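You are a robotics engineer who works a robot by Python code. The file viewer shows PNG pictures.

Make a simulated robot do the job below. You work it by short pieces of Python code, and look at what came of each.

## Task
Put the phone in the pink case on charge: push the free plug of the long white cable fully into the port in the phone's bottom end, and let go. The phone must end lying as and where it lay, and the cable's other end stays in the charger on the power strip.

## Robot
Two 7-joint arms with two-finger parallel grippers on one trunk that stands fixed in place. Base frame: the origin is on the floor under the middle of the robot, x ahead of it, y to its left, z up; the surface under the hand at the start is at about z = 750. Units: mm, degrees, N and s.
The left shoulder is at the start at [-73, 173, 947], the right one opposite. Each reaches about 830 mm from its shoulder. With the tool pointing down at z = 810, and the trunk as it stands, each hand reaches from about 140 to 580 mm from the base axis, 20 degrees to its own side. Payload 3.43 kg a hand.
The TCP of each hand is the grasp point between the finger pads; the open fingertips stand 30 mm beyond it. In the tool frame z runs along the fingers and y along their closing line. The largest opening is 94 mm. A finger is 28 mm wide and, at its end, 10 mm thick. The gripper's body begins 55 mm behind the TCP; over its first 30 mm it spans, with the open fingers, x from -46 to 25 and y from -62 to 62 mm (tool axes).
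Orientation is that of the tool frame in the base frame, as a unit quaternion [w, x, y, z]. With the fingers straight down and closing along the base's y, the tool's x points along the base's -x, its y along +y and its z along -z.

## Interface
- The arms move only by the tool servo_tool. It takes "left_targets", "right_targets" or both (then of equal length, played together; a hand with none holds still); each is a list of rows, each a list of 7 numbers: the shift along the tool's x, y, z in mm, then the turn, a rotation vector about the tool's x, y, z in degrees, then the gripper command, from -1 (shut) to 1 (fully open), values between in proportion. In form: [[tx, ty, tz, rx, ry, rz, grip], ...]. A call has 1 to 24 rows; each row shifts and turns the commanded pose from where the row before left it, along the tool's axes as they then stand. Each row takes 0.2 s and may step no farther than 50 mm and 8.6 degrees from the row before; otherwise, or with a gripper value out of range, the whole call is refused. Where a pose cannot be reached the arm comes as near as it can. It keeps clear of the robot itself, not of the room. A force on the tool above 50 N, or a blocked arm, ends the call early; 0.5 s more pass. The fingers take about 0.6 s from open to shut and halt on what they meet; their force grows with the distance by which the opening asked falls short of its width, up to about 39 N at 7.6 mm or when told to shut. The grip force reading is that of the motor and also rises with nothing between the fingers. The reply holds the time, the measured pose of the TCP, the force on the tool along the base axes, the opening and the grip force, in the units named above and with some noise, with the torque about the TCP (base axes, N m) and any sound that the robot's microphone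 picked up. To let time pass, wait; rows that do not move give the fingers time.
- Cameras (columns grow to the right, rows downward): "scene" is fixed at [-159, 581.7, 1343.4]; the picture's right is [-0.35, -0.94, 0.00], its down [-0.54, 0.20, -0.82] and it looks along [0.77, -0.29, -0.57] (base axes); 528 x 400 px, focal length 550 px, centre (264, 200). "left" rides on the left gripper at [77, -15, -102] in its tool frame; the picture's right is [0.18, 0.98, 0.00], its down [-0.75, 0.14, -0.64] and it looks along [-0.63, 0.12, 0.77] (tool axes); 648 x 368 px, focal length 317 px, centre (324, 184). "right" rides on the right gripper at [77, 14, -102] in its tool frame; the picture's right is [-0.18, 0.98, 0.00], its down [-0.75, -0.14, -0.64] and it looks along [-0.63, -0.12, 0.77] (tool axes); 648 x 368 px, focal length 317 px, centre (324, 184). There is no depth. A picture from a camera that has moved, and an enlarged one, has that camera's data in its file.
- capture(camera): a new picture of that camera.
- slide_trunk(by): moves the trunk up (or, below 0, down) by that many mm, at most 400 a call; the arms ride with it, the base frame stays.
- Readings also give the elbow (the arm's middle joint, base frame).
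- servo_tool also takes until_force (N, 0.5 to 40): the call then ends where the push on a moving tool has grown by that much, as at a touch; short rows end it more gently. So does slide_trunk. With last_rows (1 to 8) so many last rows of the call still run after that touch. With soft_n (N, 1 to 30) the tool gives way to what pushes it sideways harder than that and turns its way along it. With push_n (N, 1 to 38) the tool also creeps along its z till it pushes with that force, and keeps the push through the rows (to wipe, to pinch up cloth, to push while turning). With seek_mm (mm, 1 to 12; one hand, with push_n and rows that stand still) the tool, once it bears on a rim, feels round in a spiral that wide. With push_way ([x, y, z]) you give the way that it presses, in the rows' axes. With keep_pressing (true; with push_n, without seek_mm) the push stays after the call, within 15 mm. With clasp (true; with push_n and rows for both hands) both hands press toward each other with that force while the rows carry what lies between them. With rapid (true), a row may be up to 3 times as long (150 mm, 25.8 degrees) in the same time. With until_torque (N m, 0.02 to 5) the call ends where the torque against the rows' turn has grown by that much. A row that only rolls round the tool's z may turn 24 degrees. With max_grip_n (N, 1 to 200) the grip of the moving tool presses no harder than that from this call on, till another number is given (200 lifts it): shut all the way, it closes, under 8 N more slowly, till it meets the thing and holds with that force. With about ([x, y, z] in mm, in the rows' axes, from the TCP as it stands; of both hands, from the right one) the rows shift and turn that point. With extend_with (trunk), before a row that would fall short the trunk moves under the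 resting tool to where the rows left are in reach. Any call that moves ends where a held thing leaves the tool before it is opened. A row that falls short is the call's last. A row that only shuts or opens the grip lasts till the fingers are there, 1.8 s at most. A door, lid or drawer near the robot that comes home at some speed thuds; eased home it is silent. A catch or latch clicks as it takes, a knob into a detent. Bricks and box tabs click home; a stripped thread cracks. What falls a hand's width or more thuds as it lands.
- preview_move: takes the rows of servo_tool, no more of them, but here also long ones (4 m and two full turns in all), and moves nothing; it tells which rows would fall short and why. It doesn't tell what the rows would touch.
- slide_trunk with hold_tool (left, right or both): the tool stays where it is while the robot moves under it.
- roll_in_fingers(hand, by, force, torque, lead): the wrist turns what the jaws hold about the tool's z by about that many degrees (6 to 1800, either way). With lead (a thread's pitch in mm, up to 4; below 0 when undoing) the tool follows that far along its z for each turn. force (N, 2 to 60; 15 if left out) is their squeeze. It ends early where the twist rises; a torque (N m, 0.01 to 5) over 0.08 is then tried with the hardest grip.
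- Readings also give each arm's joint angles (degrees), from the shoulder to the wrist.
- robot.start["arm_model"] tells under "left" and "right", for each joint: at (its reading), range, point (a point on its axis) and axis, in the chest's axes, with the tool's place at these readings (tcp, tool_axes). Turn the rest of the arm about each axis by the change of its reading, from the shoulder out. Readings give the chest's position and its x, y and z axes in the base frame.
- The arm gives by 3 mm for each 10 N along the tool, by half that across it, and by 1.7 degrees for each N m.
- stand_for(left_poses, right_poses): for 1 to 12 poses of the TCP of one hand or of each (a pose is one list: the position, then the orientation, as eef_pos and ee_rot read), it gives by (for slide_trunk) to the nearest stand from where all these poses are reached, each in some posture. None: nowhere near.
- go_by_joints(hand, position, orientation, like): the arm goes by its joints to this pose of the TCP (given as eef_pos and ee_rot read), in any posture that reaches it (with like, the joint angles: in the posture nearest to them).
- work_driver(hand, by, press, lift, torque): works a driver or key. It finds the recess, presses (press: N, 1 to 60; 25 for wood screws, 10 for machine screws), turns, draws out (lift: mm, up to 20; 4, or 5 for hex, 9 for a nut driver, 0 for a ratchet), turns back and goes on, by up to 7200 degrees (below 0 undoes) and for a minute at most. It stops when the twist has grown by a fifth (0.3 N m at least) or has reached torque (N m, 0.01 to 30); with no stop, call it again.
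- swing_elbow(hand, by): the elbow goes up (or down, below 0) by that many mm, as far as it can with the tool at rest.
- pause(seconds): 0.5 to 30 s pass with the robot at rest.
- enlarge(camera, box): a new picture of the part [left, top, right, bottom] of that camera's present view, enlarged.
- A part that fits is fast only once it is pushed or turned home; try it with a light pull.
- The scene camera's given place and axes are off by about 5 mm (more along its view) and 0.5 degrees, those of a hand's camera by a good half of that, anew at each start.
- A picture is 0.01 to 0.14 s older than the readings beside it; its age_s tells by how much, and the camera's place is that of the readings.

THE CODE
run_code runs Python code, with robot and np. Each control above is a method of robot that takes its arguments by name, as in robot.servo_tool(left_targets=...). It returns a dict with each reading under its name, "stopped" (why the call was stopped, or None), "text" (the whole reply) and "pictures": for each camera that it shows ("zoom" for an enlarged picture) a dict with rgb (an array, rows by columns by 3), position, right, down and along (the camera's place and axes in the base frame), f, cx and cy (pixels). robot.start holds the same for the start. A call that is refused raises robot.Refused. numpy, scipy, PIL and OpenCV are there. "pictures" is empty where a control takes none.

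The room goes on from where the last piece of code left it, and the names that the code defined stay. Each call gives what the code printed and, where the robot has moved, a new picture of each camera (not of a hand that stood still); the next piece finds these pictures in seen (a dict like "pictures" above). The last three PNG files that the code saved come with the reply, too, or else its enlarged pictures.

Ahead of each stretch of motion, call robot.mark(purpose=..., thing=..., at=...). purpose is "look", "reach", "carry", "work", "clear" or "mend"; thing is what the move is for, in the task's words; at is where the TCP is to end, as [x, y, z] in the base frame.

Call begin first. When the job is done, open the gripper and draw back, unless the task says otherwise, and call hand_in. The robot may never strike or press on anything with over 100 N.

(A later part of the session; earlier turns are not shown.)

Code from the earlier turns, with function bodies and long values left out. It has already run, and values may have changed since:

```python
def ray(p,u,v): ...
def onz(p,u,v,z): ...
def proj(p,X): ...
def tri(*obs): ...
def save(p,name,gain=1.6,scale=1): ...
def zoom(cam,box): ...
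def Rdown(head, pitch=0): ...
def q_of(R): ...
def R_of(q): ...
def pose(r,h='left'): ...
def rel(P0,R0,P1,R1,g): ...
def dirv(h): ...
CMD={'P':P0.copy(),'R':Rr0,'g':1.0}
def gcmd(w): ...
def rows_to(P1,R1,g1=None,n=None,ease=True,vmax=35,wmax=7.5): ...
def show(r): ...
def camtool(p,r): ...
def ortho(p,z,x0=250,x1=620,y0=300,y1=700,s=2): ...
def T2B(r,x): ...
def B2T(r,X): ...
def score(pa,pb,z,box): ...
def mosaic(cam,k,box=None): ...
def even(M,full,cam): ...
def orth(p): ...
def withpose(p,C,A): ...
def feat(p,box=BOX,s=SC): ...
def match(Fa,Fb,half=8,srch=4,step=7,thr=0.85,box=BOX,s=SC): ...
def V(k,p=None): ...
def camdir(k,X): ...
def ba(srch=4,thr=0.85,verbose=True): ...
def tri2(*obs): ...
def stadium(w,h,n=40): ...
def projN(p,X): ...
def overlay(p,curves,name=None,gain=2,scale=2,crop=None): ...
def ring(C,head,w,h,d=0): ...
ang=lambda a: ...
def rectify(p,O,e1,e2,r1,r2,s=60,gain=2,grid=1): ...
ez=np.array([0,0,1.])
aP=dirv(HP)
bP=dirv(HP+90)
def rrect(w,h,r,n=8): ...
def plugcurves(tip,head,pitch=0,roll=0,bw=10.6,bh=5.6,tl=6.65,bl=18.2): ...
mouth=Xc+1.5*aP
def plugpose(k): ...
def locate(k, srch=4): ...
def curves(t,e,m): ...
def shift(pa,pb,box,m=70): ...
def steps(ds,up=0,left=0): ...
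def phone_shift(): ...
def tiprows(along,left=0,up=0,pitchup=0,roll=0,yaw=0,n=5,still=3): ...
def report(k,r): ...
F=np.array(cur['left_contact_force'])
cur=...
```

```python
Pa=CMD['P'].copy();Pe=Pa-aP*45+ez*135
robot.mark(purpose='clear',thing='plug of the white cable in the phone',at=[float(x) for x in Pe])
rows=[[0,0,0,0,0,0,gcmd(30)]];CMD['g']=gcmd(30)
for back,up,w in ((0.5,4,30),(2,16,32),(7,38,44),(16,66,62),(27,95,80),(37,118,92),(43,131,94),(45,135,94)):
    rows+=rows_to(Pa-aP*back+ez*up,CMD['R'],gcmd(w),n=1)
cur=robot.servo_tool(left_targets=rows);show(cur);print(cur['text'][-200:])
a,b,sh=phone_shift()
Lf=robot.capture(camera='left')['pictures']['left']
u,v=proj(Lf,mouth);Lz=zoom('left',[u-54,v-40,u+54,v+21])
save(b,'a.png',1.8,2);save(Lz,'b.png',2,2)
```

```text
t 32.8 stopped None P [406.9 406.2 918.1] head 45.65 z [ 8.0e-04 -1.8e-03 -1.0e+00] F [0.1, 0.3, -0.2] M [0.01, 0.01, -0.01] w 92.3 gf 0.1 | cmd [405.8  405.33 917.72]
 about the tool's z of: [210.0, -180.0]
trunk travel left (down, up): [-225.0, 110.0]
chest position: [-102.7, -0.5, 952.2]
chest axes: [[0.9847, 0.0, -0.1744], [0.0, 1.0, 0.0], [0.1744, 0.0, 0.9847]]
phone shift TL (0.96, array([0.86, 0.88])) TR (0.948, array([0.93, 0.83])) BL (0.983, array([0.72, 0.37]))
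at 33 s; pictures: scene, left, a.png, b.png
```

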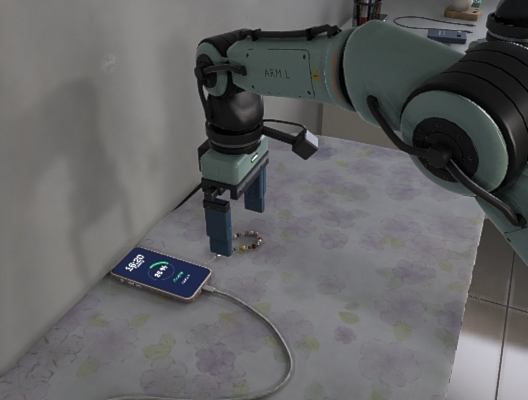

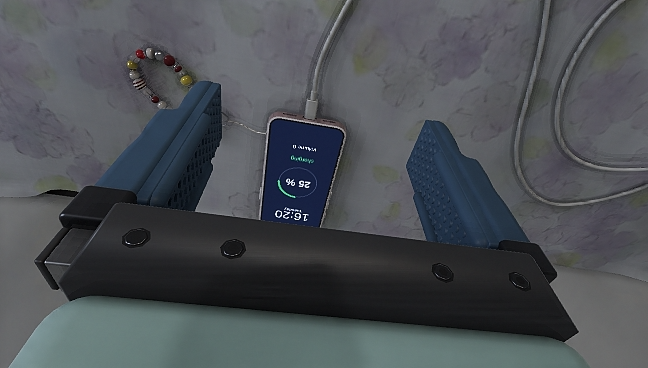

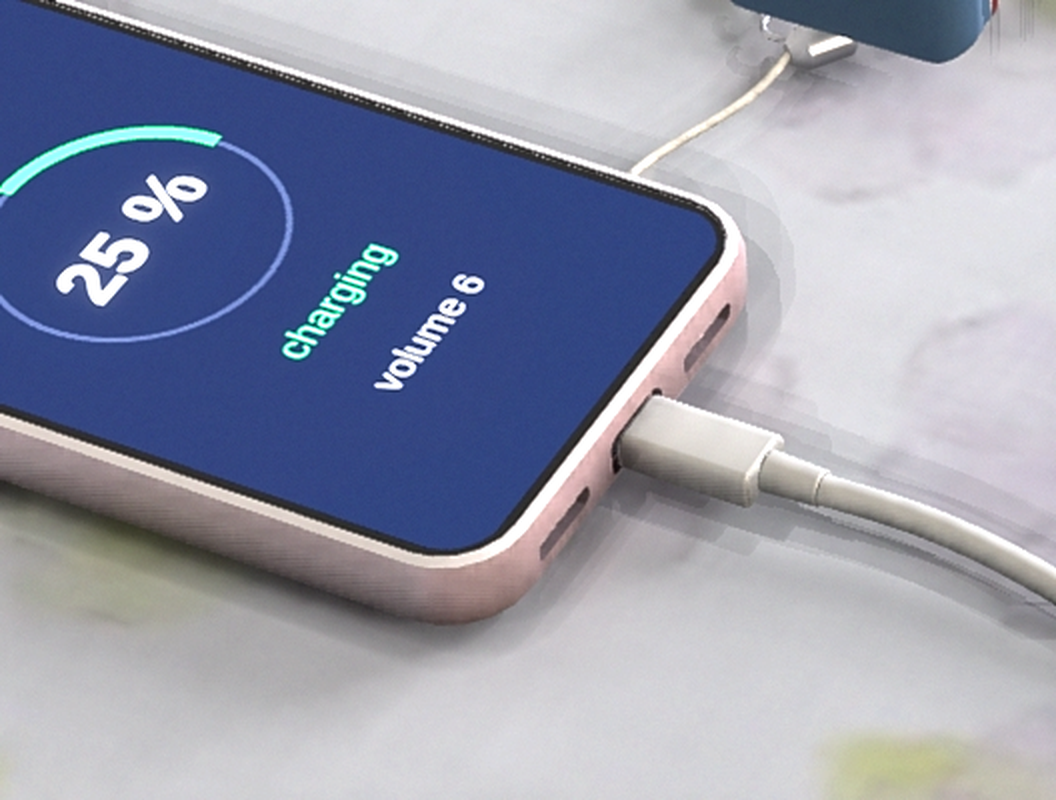

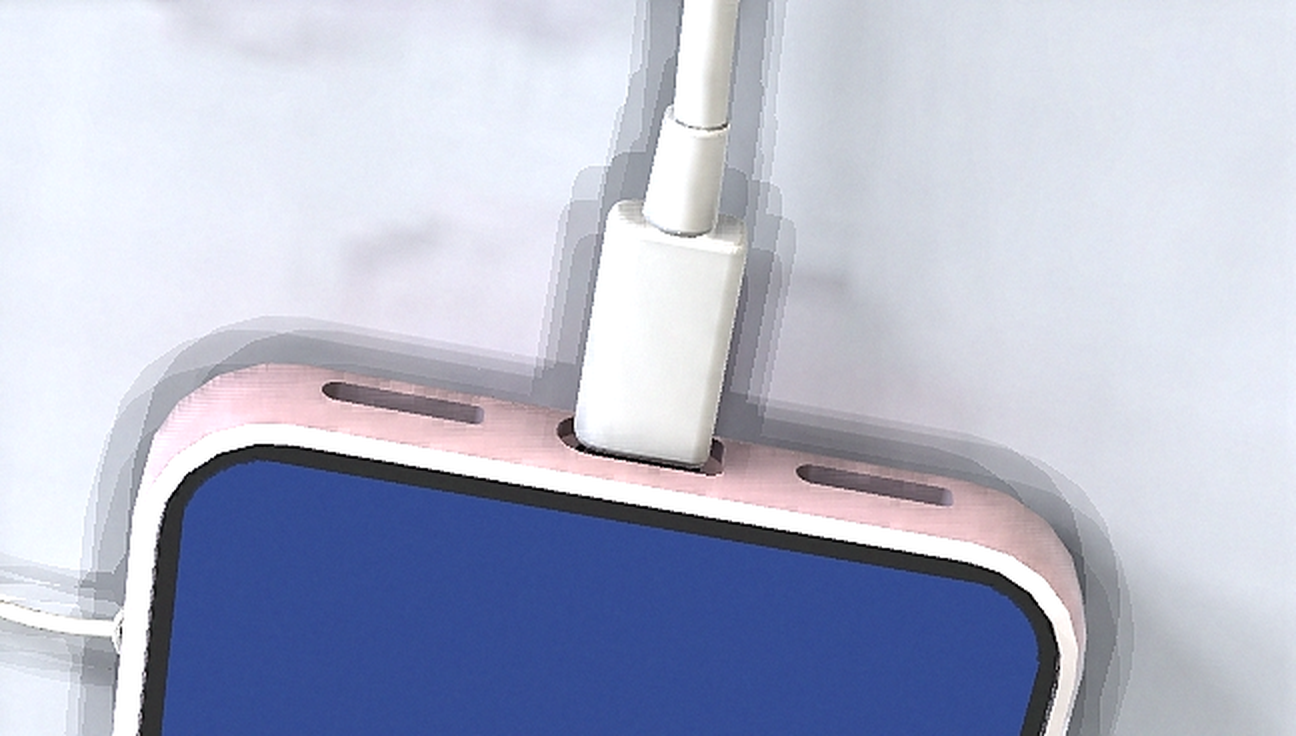

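Request:
hand_in()

```text
Handed in.
```

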